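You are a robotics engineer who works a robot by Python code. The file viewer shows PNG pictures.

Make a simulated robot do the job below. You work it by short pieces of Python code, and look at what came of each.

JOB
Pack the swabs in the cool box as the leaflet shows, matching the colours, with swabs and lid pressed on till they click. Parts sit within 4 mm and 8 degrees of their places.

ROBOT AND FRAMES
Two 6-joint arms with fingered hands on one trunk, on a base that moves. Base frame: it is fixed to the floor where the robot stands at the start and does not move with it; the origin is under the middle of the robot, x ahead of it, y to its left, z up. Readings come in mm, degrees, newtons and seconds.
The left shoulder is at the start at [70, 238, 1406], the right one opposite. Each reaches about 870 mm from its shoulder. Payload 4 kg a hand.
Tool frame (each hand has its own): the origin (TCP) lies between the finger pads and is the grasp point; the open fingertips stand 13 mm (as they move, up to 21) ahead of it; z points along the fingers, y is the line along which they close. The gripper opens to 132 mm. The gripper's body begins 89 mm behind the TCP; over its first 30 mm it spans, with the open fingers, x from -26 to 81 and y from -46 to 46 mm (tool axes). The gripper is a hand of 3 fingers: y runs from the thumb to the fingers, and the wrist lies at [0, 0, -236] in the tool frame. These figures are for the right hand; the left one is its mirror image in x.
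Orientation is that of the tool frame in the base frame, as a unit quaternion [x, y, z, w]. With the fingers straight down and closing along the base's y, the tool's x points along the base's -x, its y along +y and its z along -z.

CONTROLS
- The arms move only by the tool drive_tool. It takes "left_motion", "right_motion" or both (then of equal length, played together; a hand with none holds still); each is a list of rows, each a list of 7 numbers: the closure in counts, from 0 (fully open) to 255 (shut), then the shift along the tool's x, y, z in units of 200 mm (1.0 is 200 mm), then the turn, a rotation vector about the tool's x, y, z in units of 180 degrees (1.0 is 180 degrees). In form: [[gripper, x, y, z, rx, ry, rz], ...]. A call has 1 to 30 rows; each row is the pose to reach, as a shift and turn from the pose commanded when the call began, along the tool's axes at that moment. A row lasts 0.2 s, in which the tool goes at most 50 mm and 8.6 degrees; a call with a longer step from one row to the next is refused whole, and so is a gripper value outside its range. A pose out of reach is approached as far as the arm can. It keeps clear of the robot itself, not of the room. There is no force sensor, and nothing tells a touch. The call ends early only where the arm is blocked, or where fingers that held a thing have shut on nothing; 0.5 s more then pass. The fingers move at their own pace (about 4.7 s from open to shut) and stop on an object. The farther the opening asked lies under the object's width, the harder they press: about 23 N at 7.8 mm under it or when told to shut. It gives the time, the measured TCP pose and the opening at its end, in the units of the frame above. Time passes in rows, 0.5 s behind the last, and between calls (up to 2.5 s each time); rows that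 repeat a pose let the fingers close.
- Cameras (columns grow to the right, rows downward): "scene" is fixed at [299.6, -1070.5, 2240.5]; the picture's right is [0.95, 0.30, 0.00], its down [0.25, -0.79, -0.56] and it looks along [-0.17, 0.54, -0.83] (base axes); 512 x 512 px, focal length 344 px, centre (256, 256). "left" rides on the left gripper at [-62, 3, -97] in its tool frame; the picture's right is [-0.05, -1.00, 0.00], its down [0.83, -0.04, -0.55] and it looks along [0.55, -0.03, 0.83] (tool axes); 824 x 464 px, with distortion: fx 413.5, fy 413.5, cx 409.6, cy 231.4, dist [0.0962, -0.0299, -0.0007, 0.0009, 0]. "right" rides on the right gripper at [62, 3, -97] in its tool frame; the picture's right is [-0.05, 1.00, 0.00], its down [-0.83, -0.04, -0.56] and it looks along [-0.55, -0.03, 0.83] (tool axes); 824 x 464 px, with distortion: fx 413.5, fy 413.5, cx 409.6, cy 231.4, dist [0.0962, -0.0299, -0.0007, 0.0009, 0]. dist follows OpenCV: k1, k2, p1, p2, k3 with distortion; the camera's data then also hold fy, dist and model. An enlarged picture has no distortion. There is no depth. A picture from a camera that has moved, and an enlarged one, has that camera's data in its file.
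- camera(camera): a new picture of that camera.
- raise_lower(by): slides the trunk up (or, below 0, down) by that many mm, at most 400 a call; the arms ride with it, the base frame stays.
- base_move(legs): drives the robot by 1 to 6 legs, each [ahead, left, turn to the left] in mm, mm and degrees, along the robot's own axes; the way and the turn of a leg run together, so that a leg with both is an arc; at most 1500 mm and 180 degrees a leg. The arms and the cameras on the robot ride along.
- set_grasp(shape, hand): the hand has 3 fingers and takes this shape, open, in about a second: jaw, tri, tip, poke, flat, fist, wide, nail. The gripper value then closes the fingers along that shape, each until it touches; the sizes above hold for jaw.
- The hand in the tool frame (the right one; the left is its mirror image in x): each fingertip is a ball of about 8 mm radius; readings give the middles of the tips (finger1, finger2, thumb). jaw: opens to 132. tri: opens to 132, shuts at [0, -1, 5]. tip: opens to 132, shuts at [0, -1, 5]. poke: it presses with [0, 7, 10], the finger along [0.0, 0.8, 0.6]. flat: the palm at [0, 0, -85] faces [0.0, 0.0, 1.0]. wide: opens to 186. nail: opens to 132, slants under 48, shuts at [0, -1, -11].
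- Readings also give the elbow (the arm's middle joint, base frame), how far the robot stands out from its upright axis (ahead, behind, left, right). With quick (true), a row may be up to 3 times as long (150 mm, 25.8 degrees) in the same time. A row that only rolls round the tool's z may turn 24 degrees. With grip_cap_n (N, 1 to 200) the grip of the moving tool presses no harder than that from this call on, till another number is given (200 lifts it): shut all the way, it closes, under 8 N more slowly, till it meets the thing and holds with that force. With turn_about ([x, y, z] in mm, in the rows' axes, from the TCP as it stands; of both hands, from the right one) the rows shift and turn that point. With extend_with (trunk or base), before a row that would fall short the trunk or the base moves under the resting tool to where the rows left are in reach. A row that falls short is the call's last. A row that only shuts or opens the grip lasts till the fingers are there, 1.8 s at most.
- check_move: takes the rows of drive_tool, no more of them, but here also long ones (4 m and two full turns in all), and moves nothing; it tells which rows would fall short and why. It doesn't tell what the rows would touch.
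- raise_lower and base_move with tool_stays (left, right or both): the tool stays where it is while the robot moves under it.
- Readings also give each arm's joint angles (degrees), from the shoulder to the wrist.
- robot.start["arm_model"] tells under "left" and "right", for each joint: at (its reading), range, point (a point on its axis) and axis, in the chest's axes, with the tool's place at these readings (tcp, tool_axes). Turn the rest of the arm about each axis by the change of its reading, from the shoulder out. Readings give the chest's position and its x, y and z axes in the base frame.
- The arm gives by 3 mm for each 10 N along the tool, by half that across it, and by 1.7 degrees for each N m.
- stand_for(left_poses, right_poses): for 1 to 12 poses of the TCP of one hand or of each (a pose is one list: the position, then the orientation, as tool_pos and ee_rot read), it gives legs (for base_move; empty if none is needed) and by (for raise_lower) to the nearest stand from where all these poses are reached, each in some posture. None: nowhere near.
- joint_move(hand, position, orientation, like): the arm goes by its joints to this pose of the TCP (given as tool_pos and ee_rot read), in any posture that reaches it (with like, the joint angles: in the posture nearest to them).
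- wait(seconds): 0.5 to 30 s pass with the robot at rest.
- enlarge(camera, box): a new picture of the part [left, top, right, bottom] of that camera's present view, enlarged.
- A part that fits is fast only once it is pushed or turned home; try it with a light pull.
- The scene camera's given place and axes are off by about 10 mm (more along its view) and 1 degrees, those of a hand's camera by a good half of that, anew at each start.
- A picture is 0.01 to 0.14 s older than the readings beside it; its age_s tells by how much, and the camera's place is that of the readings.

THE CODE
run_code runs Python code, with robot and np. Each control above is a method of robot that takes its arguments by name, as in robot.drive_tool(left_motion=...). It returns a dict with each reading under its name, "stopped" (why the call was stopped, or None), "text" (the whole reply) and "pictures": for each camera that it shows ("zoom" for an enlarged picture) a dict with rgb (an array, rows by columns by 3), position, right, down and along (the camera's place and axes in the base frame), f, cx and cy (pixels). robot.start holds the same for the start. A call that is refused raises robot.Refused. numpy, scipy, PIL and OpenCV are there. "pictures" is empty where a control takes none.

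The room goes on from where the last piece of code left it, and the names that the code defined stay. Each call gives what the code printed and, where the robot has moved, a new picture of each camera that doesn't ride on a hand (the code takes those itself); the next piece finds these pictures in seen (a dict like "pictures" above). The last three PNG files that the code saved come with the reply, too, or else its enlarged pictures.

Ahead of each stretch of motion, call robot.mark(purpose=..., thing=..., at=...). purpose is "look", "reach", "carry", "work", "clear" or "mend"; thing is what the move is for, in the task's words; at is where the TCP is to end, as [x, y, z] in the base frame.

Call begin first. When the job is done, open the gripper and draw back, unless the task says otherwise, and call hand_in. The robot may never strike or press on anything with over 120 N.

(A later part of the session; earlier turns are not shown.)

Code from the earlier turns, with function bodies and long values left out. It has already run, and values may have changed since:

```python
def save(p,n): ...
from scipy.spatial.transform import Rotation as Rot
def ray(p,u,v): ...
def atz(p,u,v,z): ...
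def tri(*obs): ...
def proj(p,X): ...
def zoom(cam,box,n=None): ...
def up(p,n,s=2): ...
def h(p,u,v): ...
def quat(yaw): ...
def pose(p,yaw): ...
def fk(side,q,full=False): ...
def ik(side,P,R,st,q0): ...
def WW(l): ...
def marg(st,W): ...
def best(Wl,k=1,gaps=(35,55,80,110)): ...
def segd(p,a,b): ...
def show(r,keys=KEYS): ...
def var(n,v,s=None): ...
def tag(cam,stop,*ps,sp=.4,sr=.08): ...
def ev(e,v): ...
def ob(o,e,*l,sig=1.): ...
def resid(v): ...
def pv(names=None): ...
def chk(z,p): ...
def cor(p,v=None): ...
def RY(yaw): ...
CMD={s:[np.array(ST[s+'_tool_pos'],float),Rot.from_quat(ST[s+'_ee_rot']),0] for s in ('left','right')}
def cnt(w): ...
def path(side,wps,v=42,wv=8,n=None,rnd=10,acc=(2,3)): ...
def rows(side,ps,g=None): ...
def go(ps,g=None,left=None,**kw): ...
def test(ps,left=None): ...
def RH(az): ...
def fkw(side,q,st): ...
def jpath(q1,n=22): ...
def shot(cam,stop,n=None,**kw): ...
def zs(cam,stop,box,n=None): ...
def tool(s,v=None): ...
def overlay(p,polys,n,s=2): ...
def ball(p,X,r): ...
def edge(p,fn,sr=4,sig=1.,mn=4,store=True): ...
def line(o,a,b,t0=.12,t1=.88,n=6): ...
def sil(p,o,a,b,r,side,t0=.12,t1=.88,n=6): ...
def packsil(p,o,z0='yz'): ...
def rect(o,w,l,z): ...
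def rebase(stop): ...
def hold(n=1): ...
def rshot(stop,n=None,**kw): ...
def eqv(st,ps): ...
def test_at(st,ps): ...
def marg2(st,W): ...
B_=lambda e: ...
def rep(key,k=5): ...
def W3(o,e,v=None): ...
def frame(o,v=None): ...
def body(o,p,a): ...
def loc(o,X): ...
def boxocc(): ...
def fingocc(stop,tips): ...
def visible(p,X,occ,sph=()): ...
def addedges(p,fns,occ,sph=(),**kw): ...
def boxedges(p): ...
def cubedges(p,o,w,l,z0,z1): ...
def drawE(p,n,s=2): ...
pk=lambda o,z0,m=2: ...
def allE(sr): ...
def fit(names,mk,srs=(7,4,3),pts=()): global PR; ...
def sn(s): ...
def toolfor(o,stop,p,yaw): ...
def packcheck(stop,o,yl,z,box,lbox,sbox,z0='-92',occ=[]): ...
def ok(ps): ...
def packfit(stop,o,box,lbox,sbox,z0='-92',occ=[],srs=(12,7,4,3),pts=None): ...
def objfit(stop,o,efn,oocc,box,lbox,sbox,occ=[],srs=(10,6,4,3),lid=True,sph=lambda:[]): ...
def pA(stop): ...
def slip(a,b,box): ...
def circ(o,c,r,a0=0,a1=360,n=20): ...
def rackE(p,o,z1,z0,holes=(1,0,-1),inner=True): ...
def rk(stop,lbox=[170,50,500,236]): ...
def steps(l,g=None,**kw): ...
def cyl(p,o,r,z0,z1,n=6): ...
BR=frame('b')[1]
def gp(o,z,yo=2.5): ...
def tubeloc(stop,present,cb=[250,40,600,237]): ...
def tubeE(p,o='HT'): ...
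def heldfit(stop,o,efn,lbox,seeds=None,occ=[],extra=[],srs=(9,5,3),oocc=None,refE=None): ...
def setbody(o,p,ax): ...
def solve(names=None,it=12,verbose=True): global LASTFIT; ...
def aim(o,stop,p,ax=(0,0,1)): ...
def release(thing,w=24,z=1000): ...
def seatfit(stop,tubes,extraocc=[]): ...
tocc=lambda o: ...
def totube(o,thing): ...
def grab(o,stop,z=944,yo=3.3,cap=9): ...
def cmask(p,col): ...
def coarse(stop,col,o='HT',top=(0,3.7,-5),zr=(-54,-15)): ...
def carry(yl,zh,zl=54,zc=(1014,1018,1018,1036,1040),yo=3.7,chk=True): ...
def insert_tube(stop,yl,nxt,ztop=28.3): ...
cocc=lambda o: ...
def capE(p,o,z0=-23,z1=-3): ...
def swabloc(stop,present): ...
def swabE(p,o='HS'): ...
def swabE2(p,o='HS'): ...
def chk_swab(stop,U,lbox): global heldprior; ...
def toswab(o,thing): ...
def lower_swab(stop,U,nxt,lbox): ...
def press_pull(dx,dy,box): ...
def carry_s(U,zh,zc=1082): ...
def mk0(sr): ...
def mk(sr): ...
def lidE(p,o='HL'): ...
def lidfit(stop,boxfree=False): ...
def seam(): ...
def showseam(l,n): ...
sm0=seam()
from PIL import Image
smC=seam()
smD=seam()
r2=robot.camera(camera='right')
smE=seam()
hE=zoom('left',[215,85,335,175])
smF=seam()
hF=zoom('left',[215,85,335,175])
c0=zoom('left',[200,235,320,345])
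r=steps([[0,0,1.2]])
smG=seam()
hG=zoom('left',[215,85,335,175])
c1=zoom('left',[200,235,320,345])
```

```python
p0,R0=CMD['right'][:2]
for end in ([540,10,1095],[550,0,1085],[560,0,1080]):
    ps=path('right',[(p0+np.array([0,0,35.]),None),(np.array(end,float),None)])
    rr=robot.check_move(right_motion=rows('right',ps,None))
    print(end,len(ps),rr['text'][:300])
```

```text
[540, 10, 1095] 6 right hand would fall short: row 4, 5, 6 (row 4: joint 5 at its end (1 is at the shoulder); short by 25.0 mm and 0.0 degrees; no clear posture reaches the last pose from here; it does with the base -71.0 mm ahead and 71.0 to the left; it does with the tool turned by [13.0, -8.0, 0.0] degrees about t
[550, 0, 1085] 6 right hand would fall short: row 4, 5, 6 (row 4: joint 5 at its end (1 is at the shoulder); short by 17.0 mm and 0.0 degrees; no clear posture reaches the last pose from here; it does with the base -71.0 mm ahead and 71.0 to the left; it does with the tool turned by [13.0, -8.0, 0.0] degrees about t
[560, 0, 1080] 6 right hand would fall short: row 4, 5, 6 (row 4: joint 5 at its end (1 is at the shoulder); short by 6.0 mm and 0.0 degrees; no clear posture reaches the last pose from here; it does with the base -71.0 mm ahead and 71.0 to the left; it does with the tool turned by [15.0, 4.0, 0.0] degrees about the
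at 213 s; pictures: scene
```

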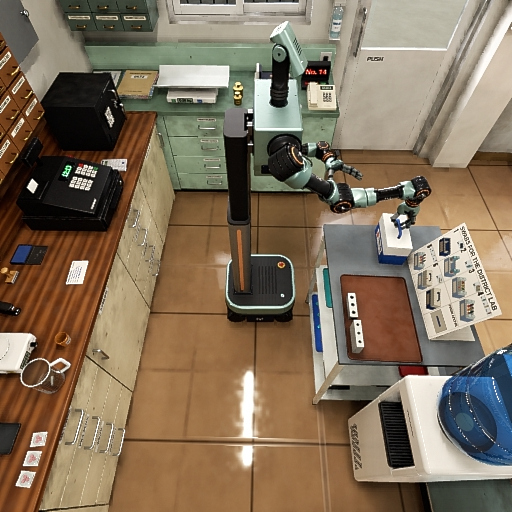

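```python
p0,R0=CMD['right'][:2]
ax=BR@np.array([0,1.,0])
Rb=Rot.from_rotvec(-ax*np.radians(30))*R0
print(Rb.apply([0,0,1]))
end=np.array([520,10,1130.])
ps=ok(path('right',[(p0+np.array([0,0,42.]),None),(end,Rb)]))
print([np.round(p) for p,_ in ps])
robot.mark(purpose='clear',thing='lid',at=end.tolist())
r=steps([[0,0,-2.7],[0,0,-2.7]],g=[255,cnt(36)],grip_cap_n=200)
assert r['right_width']>28
ps=ok(path('right',[(p0+np.array([0,0,42.]),None),(end,Rb)]))
r=go(ps,np.linspace(cnt(36),cnt(90),len(ps)))
smH=seam();showseam([sm0,smD,smH],'c.png')
Image.fromarray(robot.camera(camera='left')['pictures']['left']['rgb']).save('l.png')
zoom('scene',[310,190,510,390],'a.png')
```

```text
[ 0.49  0.11 -0.86]
right hand would fall short: row 4, 5, 6, 7 (row 4: the arm would meet the robot's body; short by 9.0 mm and 2.0 degrees; no clear posture reaches the last pose from here; it does with the base 71.0 mm ahead and 71.0 to the left; it does with the tool turned by [6.0, 13.0, 5.0] degrees about the base axes; with extend_with the robot looks for a place from which the rows are in reach)
right fingertips at the last pose, as now bent (base frame): [[531.0, 24.0, 1131.0], [536.0, 1.0, 1131.0], [512.0, 7.0, 1119.0]]
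Traceback (most recent call last):
  File "code113", line 6, in <module>
    ps=ok(path('right',[(p0+np.array([0,0,42.]),None),(end,Rb)]))
  File "code36", line 4, in ok
    if not t.startswith('every row'): print(t);raise RuntimeError('reach')
                                               ^^^^^^^^^^^^^^^^^^^^^^^^^^^
RuntimeError: reach
at 213 s; pictures: scene
```

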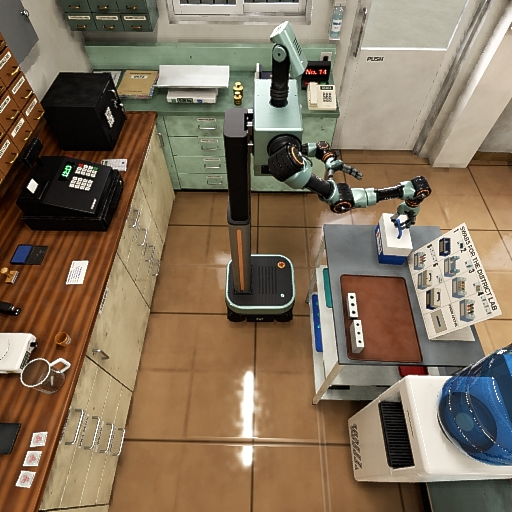

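```python
good=[]
for end,tilt,az in [([600,30,1140],15,35),([590,20,1140],15,35),([580,0,1130],15,35),([570,-20,1130],15,30),([600,40,1150],20,35),([570,-20,1140],20,30),([610,60,1140],12,35)]:
    a=np.radians(az);ax=np.array([-np.sin(a),np.cos(a),0])
    Rb=Rot.from_rotvec(-ax*np.radians(tilt))*R0
    ps=path('right',[(p0+np.array([0,0,40.]),None),(np.array(end,float),Rb)])
    t=robot.check_move(right_motion=rows('right',ps,None))['text']
    print(end,tilt,az,len(ps),t[:130])
    if t.startswith('every row'): good.append((np.array(end,float),Rb))
```

```text
[600, 30, 1140] 15 35 5 every row is in reach
right fingertips at the last pose, as now bent (base frame): [[611.0, 45.0, 1139.0], [616.0, 22.0, 1137.0], 
[590, 20, 1140] 15 35 6 every row is in reach
right fingertips at the last pose, as now bent (base frame): [[601.0, 35.0, 1139.0], [606.0, 12.0, 1136.0], 
[580, 0, 1130] 15 35 6 every row is in reach
right fingertips at the last pose, as now bent (base frame): [[591.0, 15.0, 1129.0], [596.0, -8.0, 1126.0], 
[570, -20, 1130] 15 30 6 every row is in reach
right fingertips at the last pose, as now bent (base frame): [[581.0, -5.0, 1129.0], [586.0, -29.0, 1127.0],
[600, 40, 1150] 20 35 6 every row is in reach
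right fingertips at the last pose, as now bent (base frame): [[611.0, 55.0, 1151.0], [616.0, 32.0, 1147.0], 
[570, -20, 1140] 20 30 6 every row is in reach
right fingertips at the last pose, as now bent (base frame): [[581.0, -5.0, 1140.0], [586.0, -28.0, 1137.0],
[610, 60, 1140] 12 35 5 every row is in reach
right fingertips at the last pose, as now bent (base frame): [[621.0, 75.0, 1138.0], [626.0, 52.0, 1136.0],
at 213 s; pictures: scene
```

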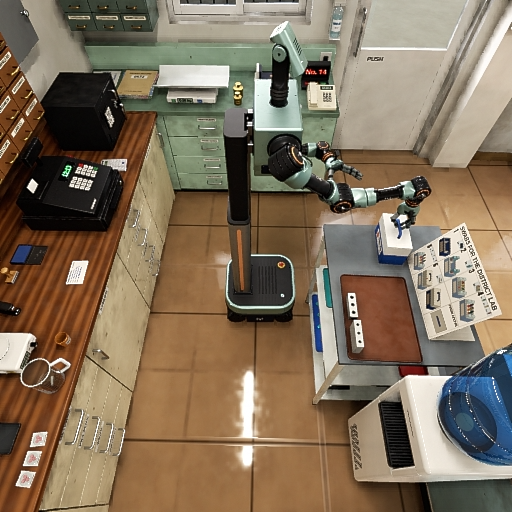

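```python
end,Rb=good[5]
robot.mark(purpose='clear',thing='lid',at=end.tolist())
r=steps([[0,0,-2.7],[0,0,-2.7]],g=[255,cnt(36)])
assert r['right_width']>28
ps=ok(path('right',[(p0+np.array([0,0,40.]),None),(end,Rb)],v=36))
r=go(ps,np.linspace(cnt(42),cnt(90),len(ps)))
smH=seam();showseam([sm0,smD,smH],'c.png')
Image.fromarray(robot.camera(camera='left')['pictures']['left']['rgb']).save('l.png')
zoom('scene',[310,190,510,390],'a.png')
```

```text
t 214.9 n 2 stopped None | cmd [ 619.3    77.17 1030.82] meas-cmd [ 0.6  -1.37 -0.62] rot err [ 0.29 -0.11  0.08] | w 36.6 [[12.4, 26.4, 5.8], [-12.5, 25.6, 4.6], [0.2, -27.6, 3.6]] 
   q [  42.7   -7.6    0.    58.2   -5.5 -100.3    8.3] chest [ -24.6   44.5 1450.9]
t 216.8 n 7 stopped None | cmd [ 570.  -20. 1140.] meas-cmd [ 0.2 -1.4  0.1] rot err [ 0.02 -0.26  0.05] | w 86.0 [[12.1, 53.1, 4.7], [-11.6, 53.0, 4.5], [0.7, -52.9, 4.4]] 
   q [  22.     6.4    0.   111.7   11.4 -112.9    9.2] chest [ -25.3   43.3 1449.5]
at 217 s; pictures: scene, c.png, l.png, a.png
```

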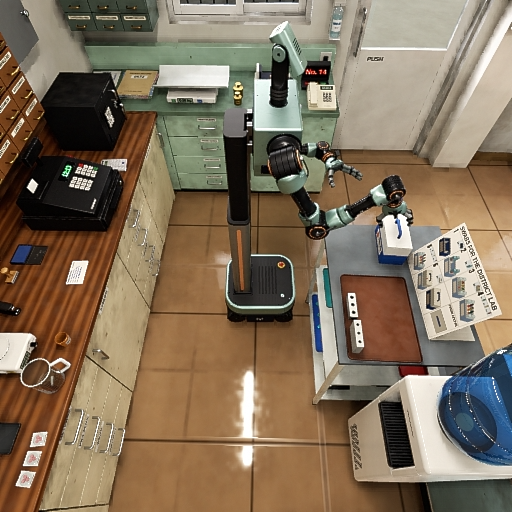

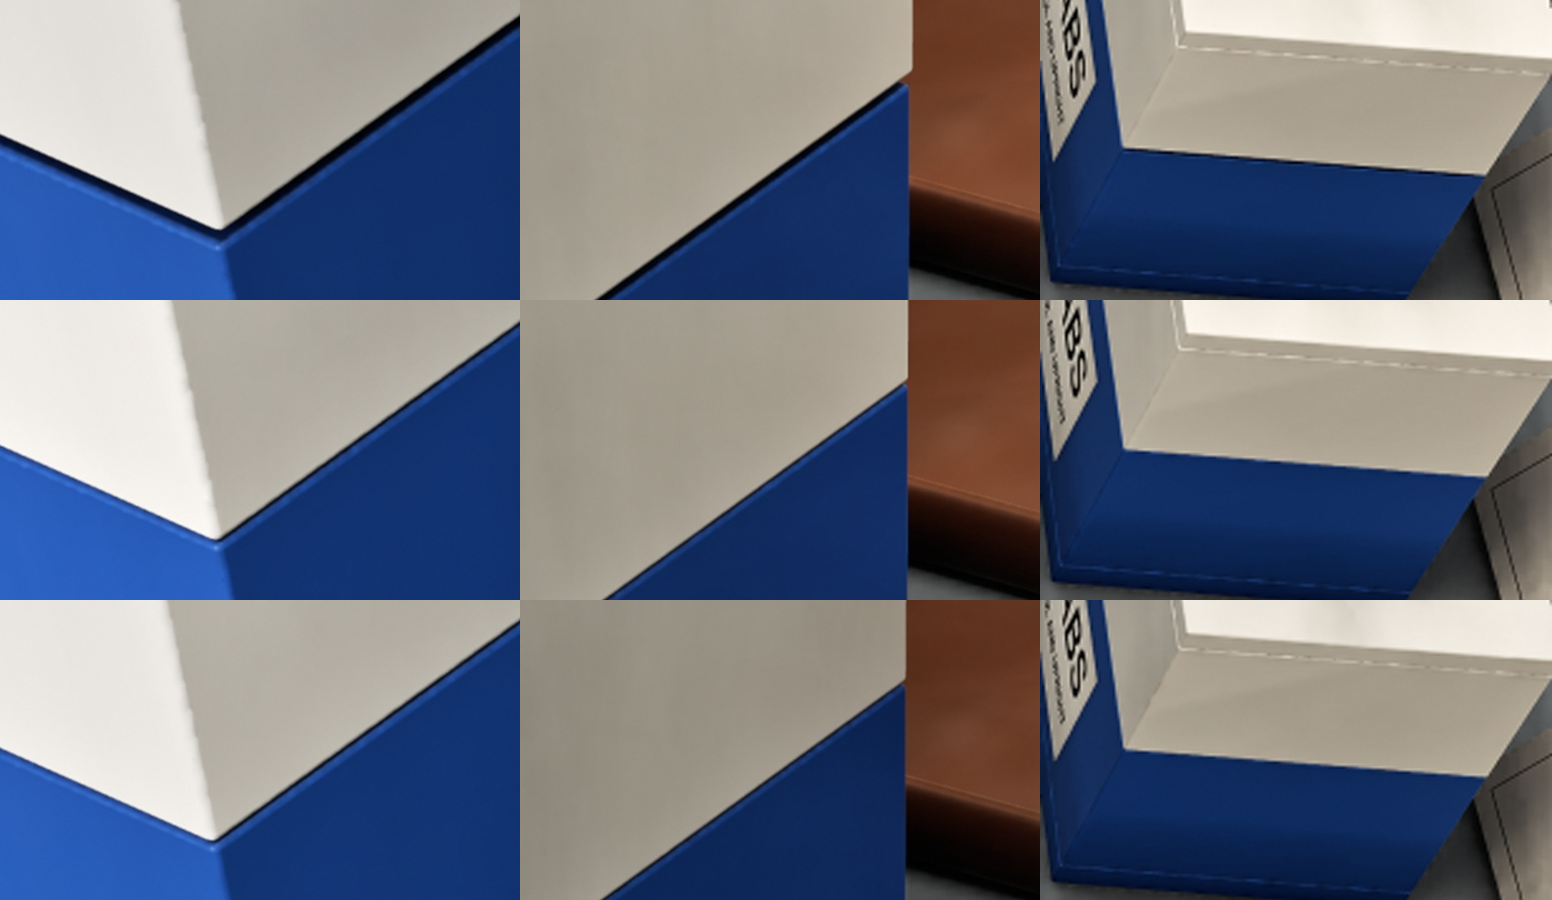

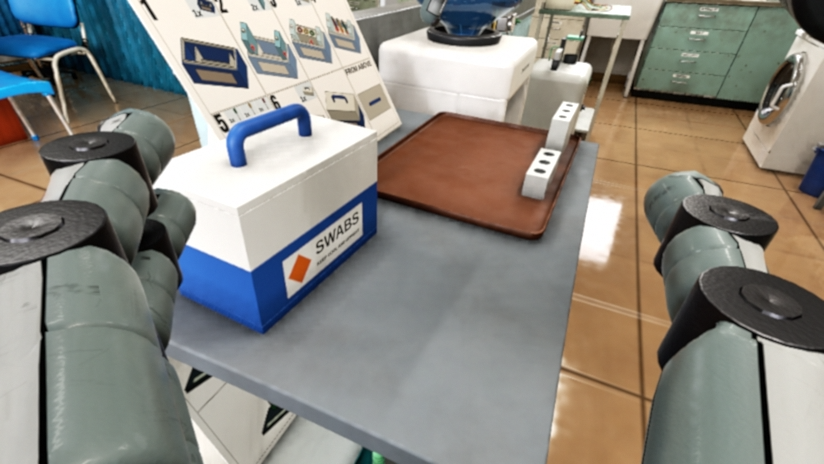

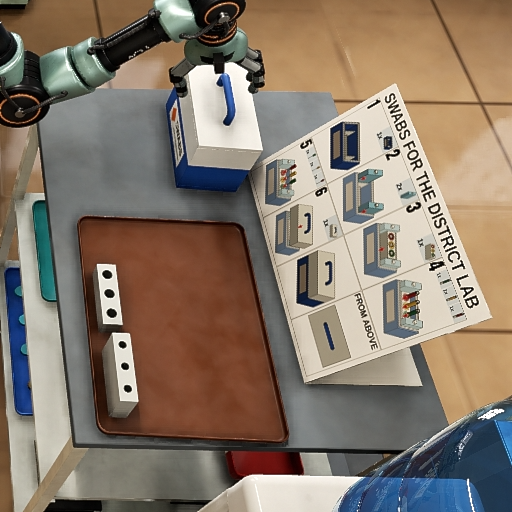

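Request:
hand_in()

```text
Handed in.
```

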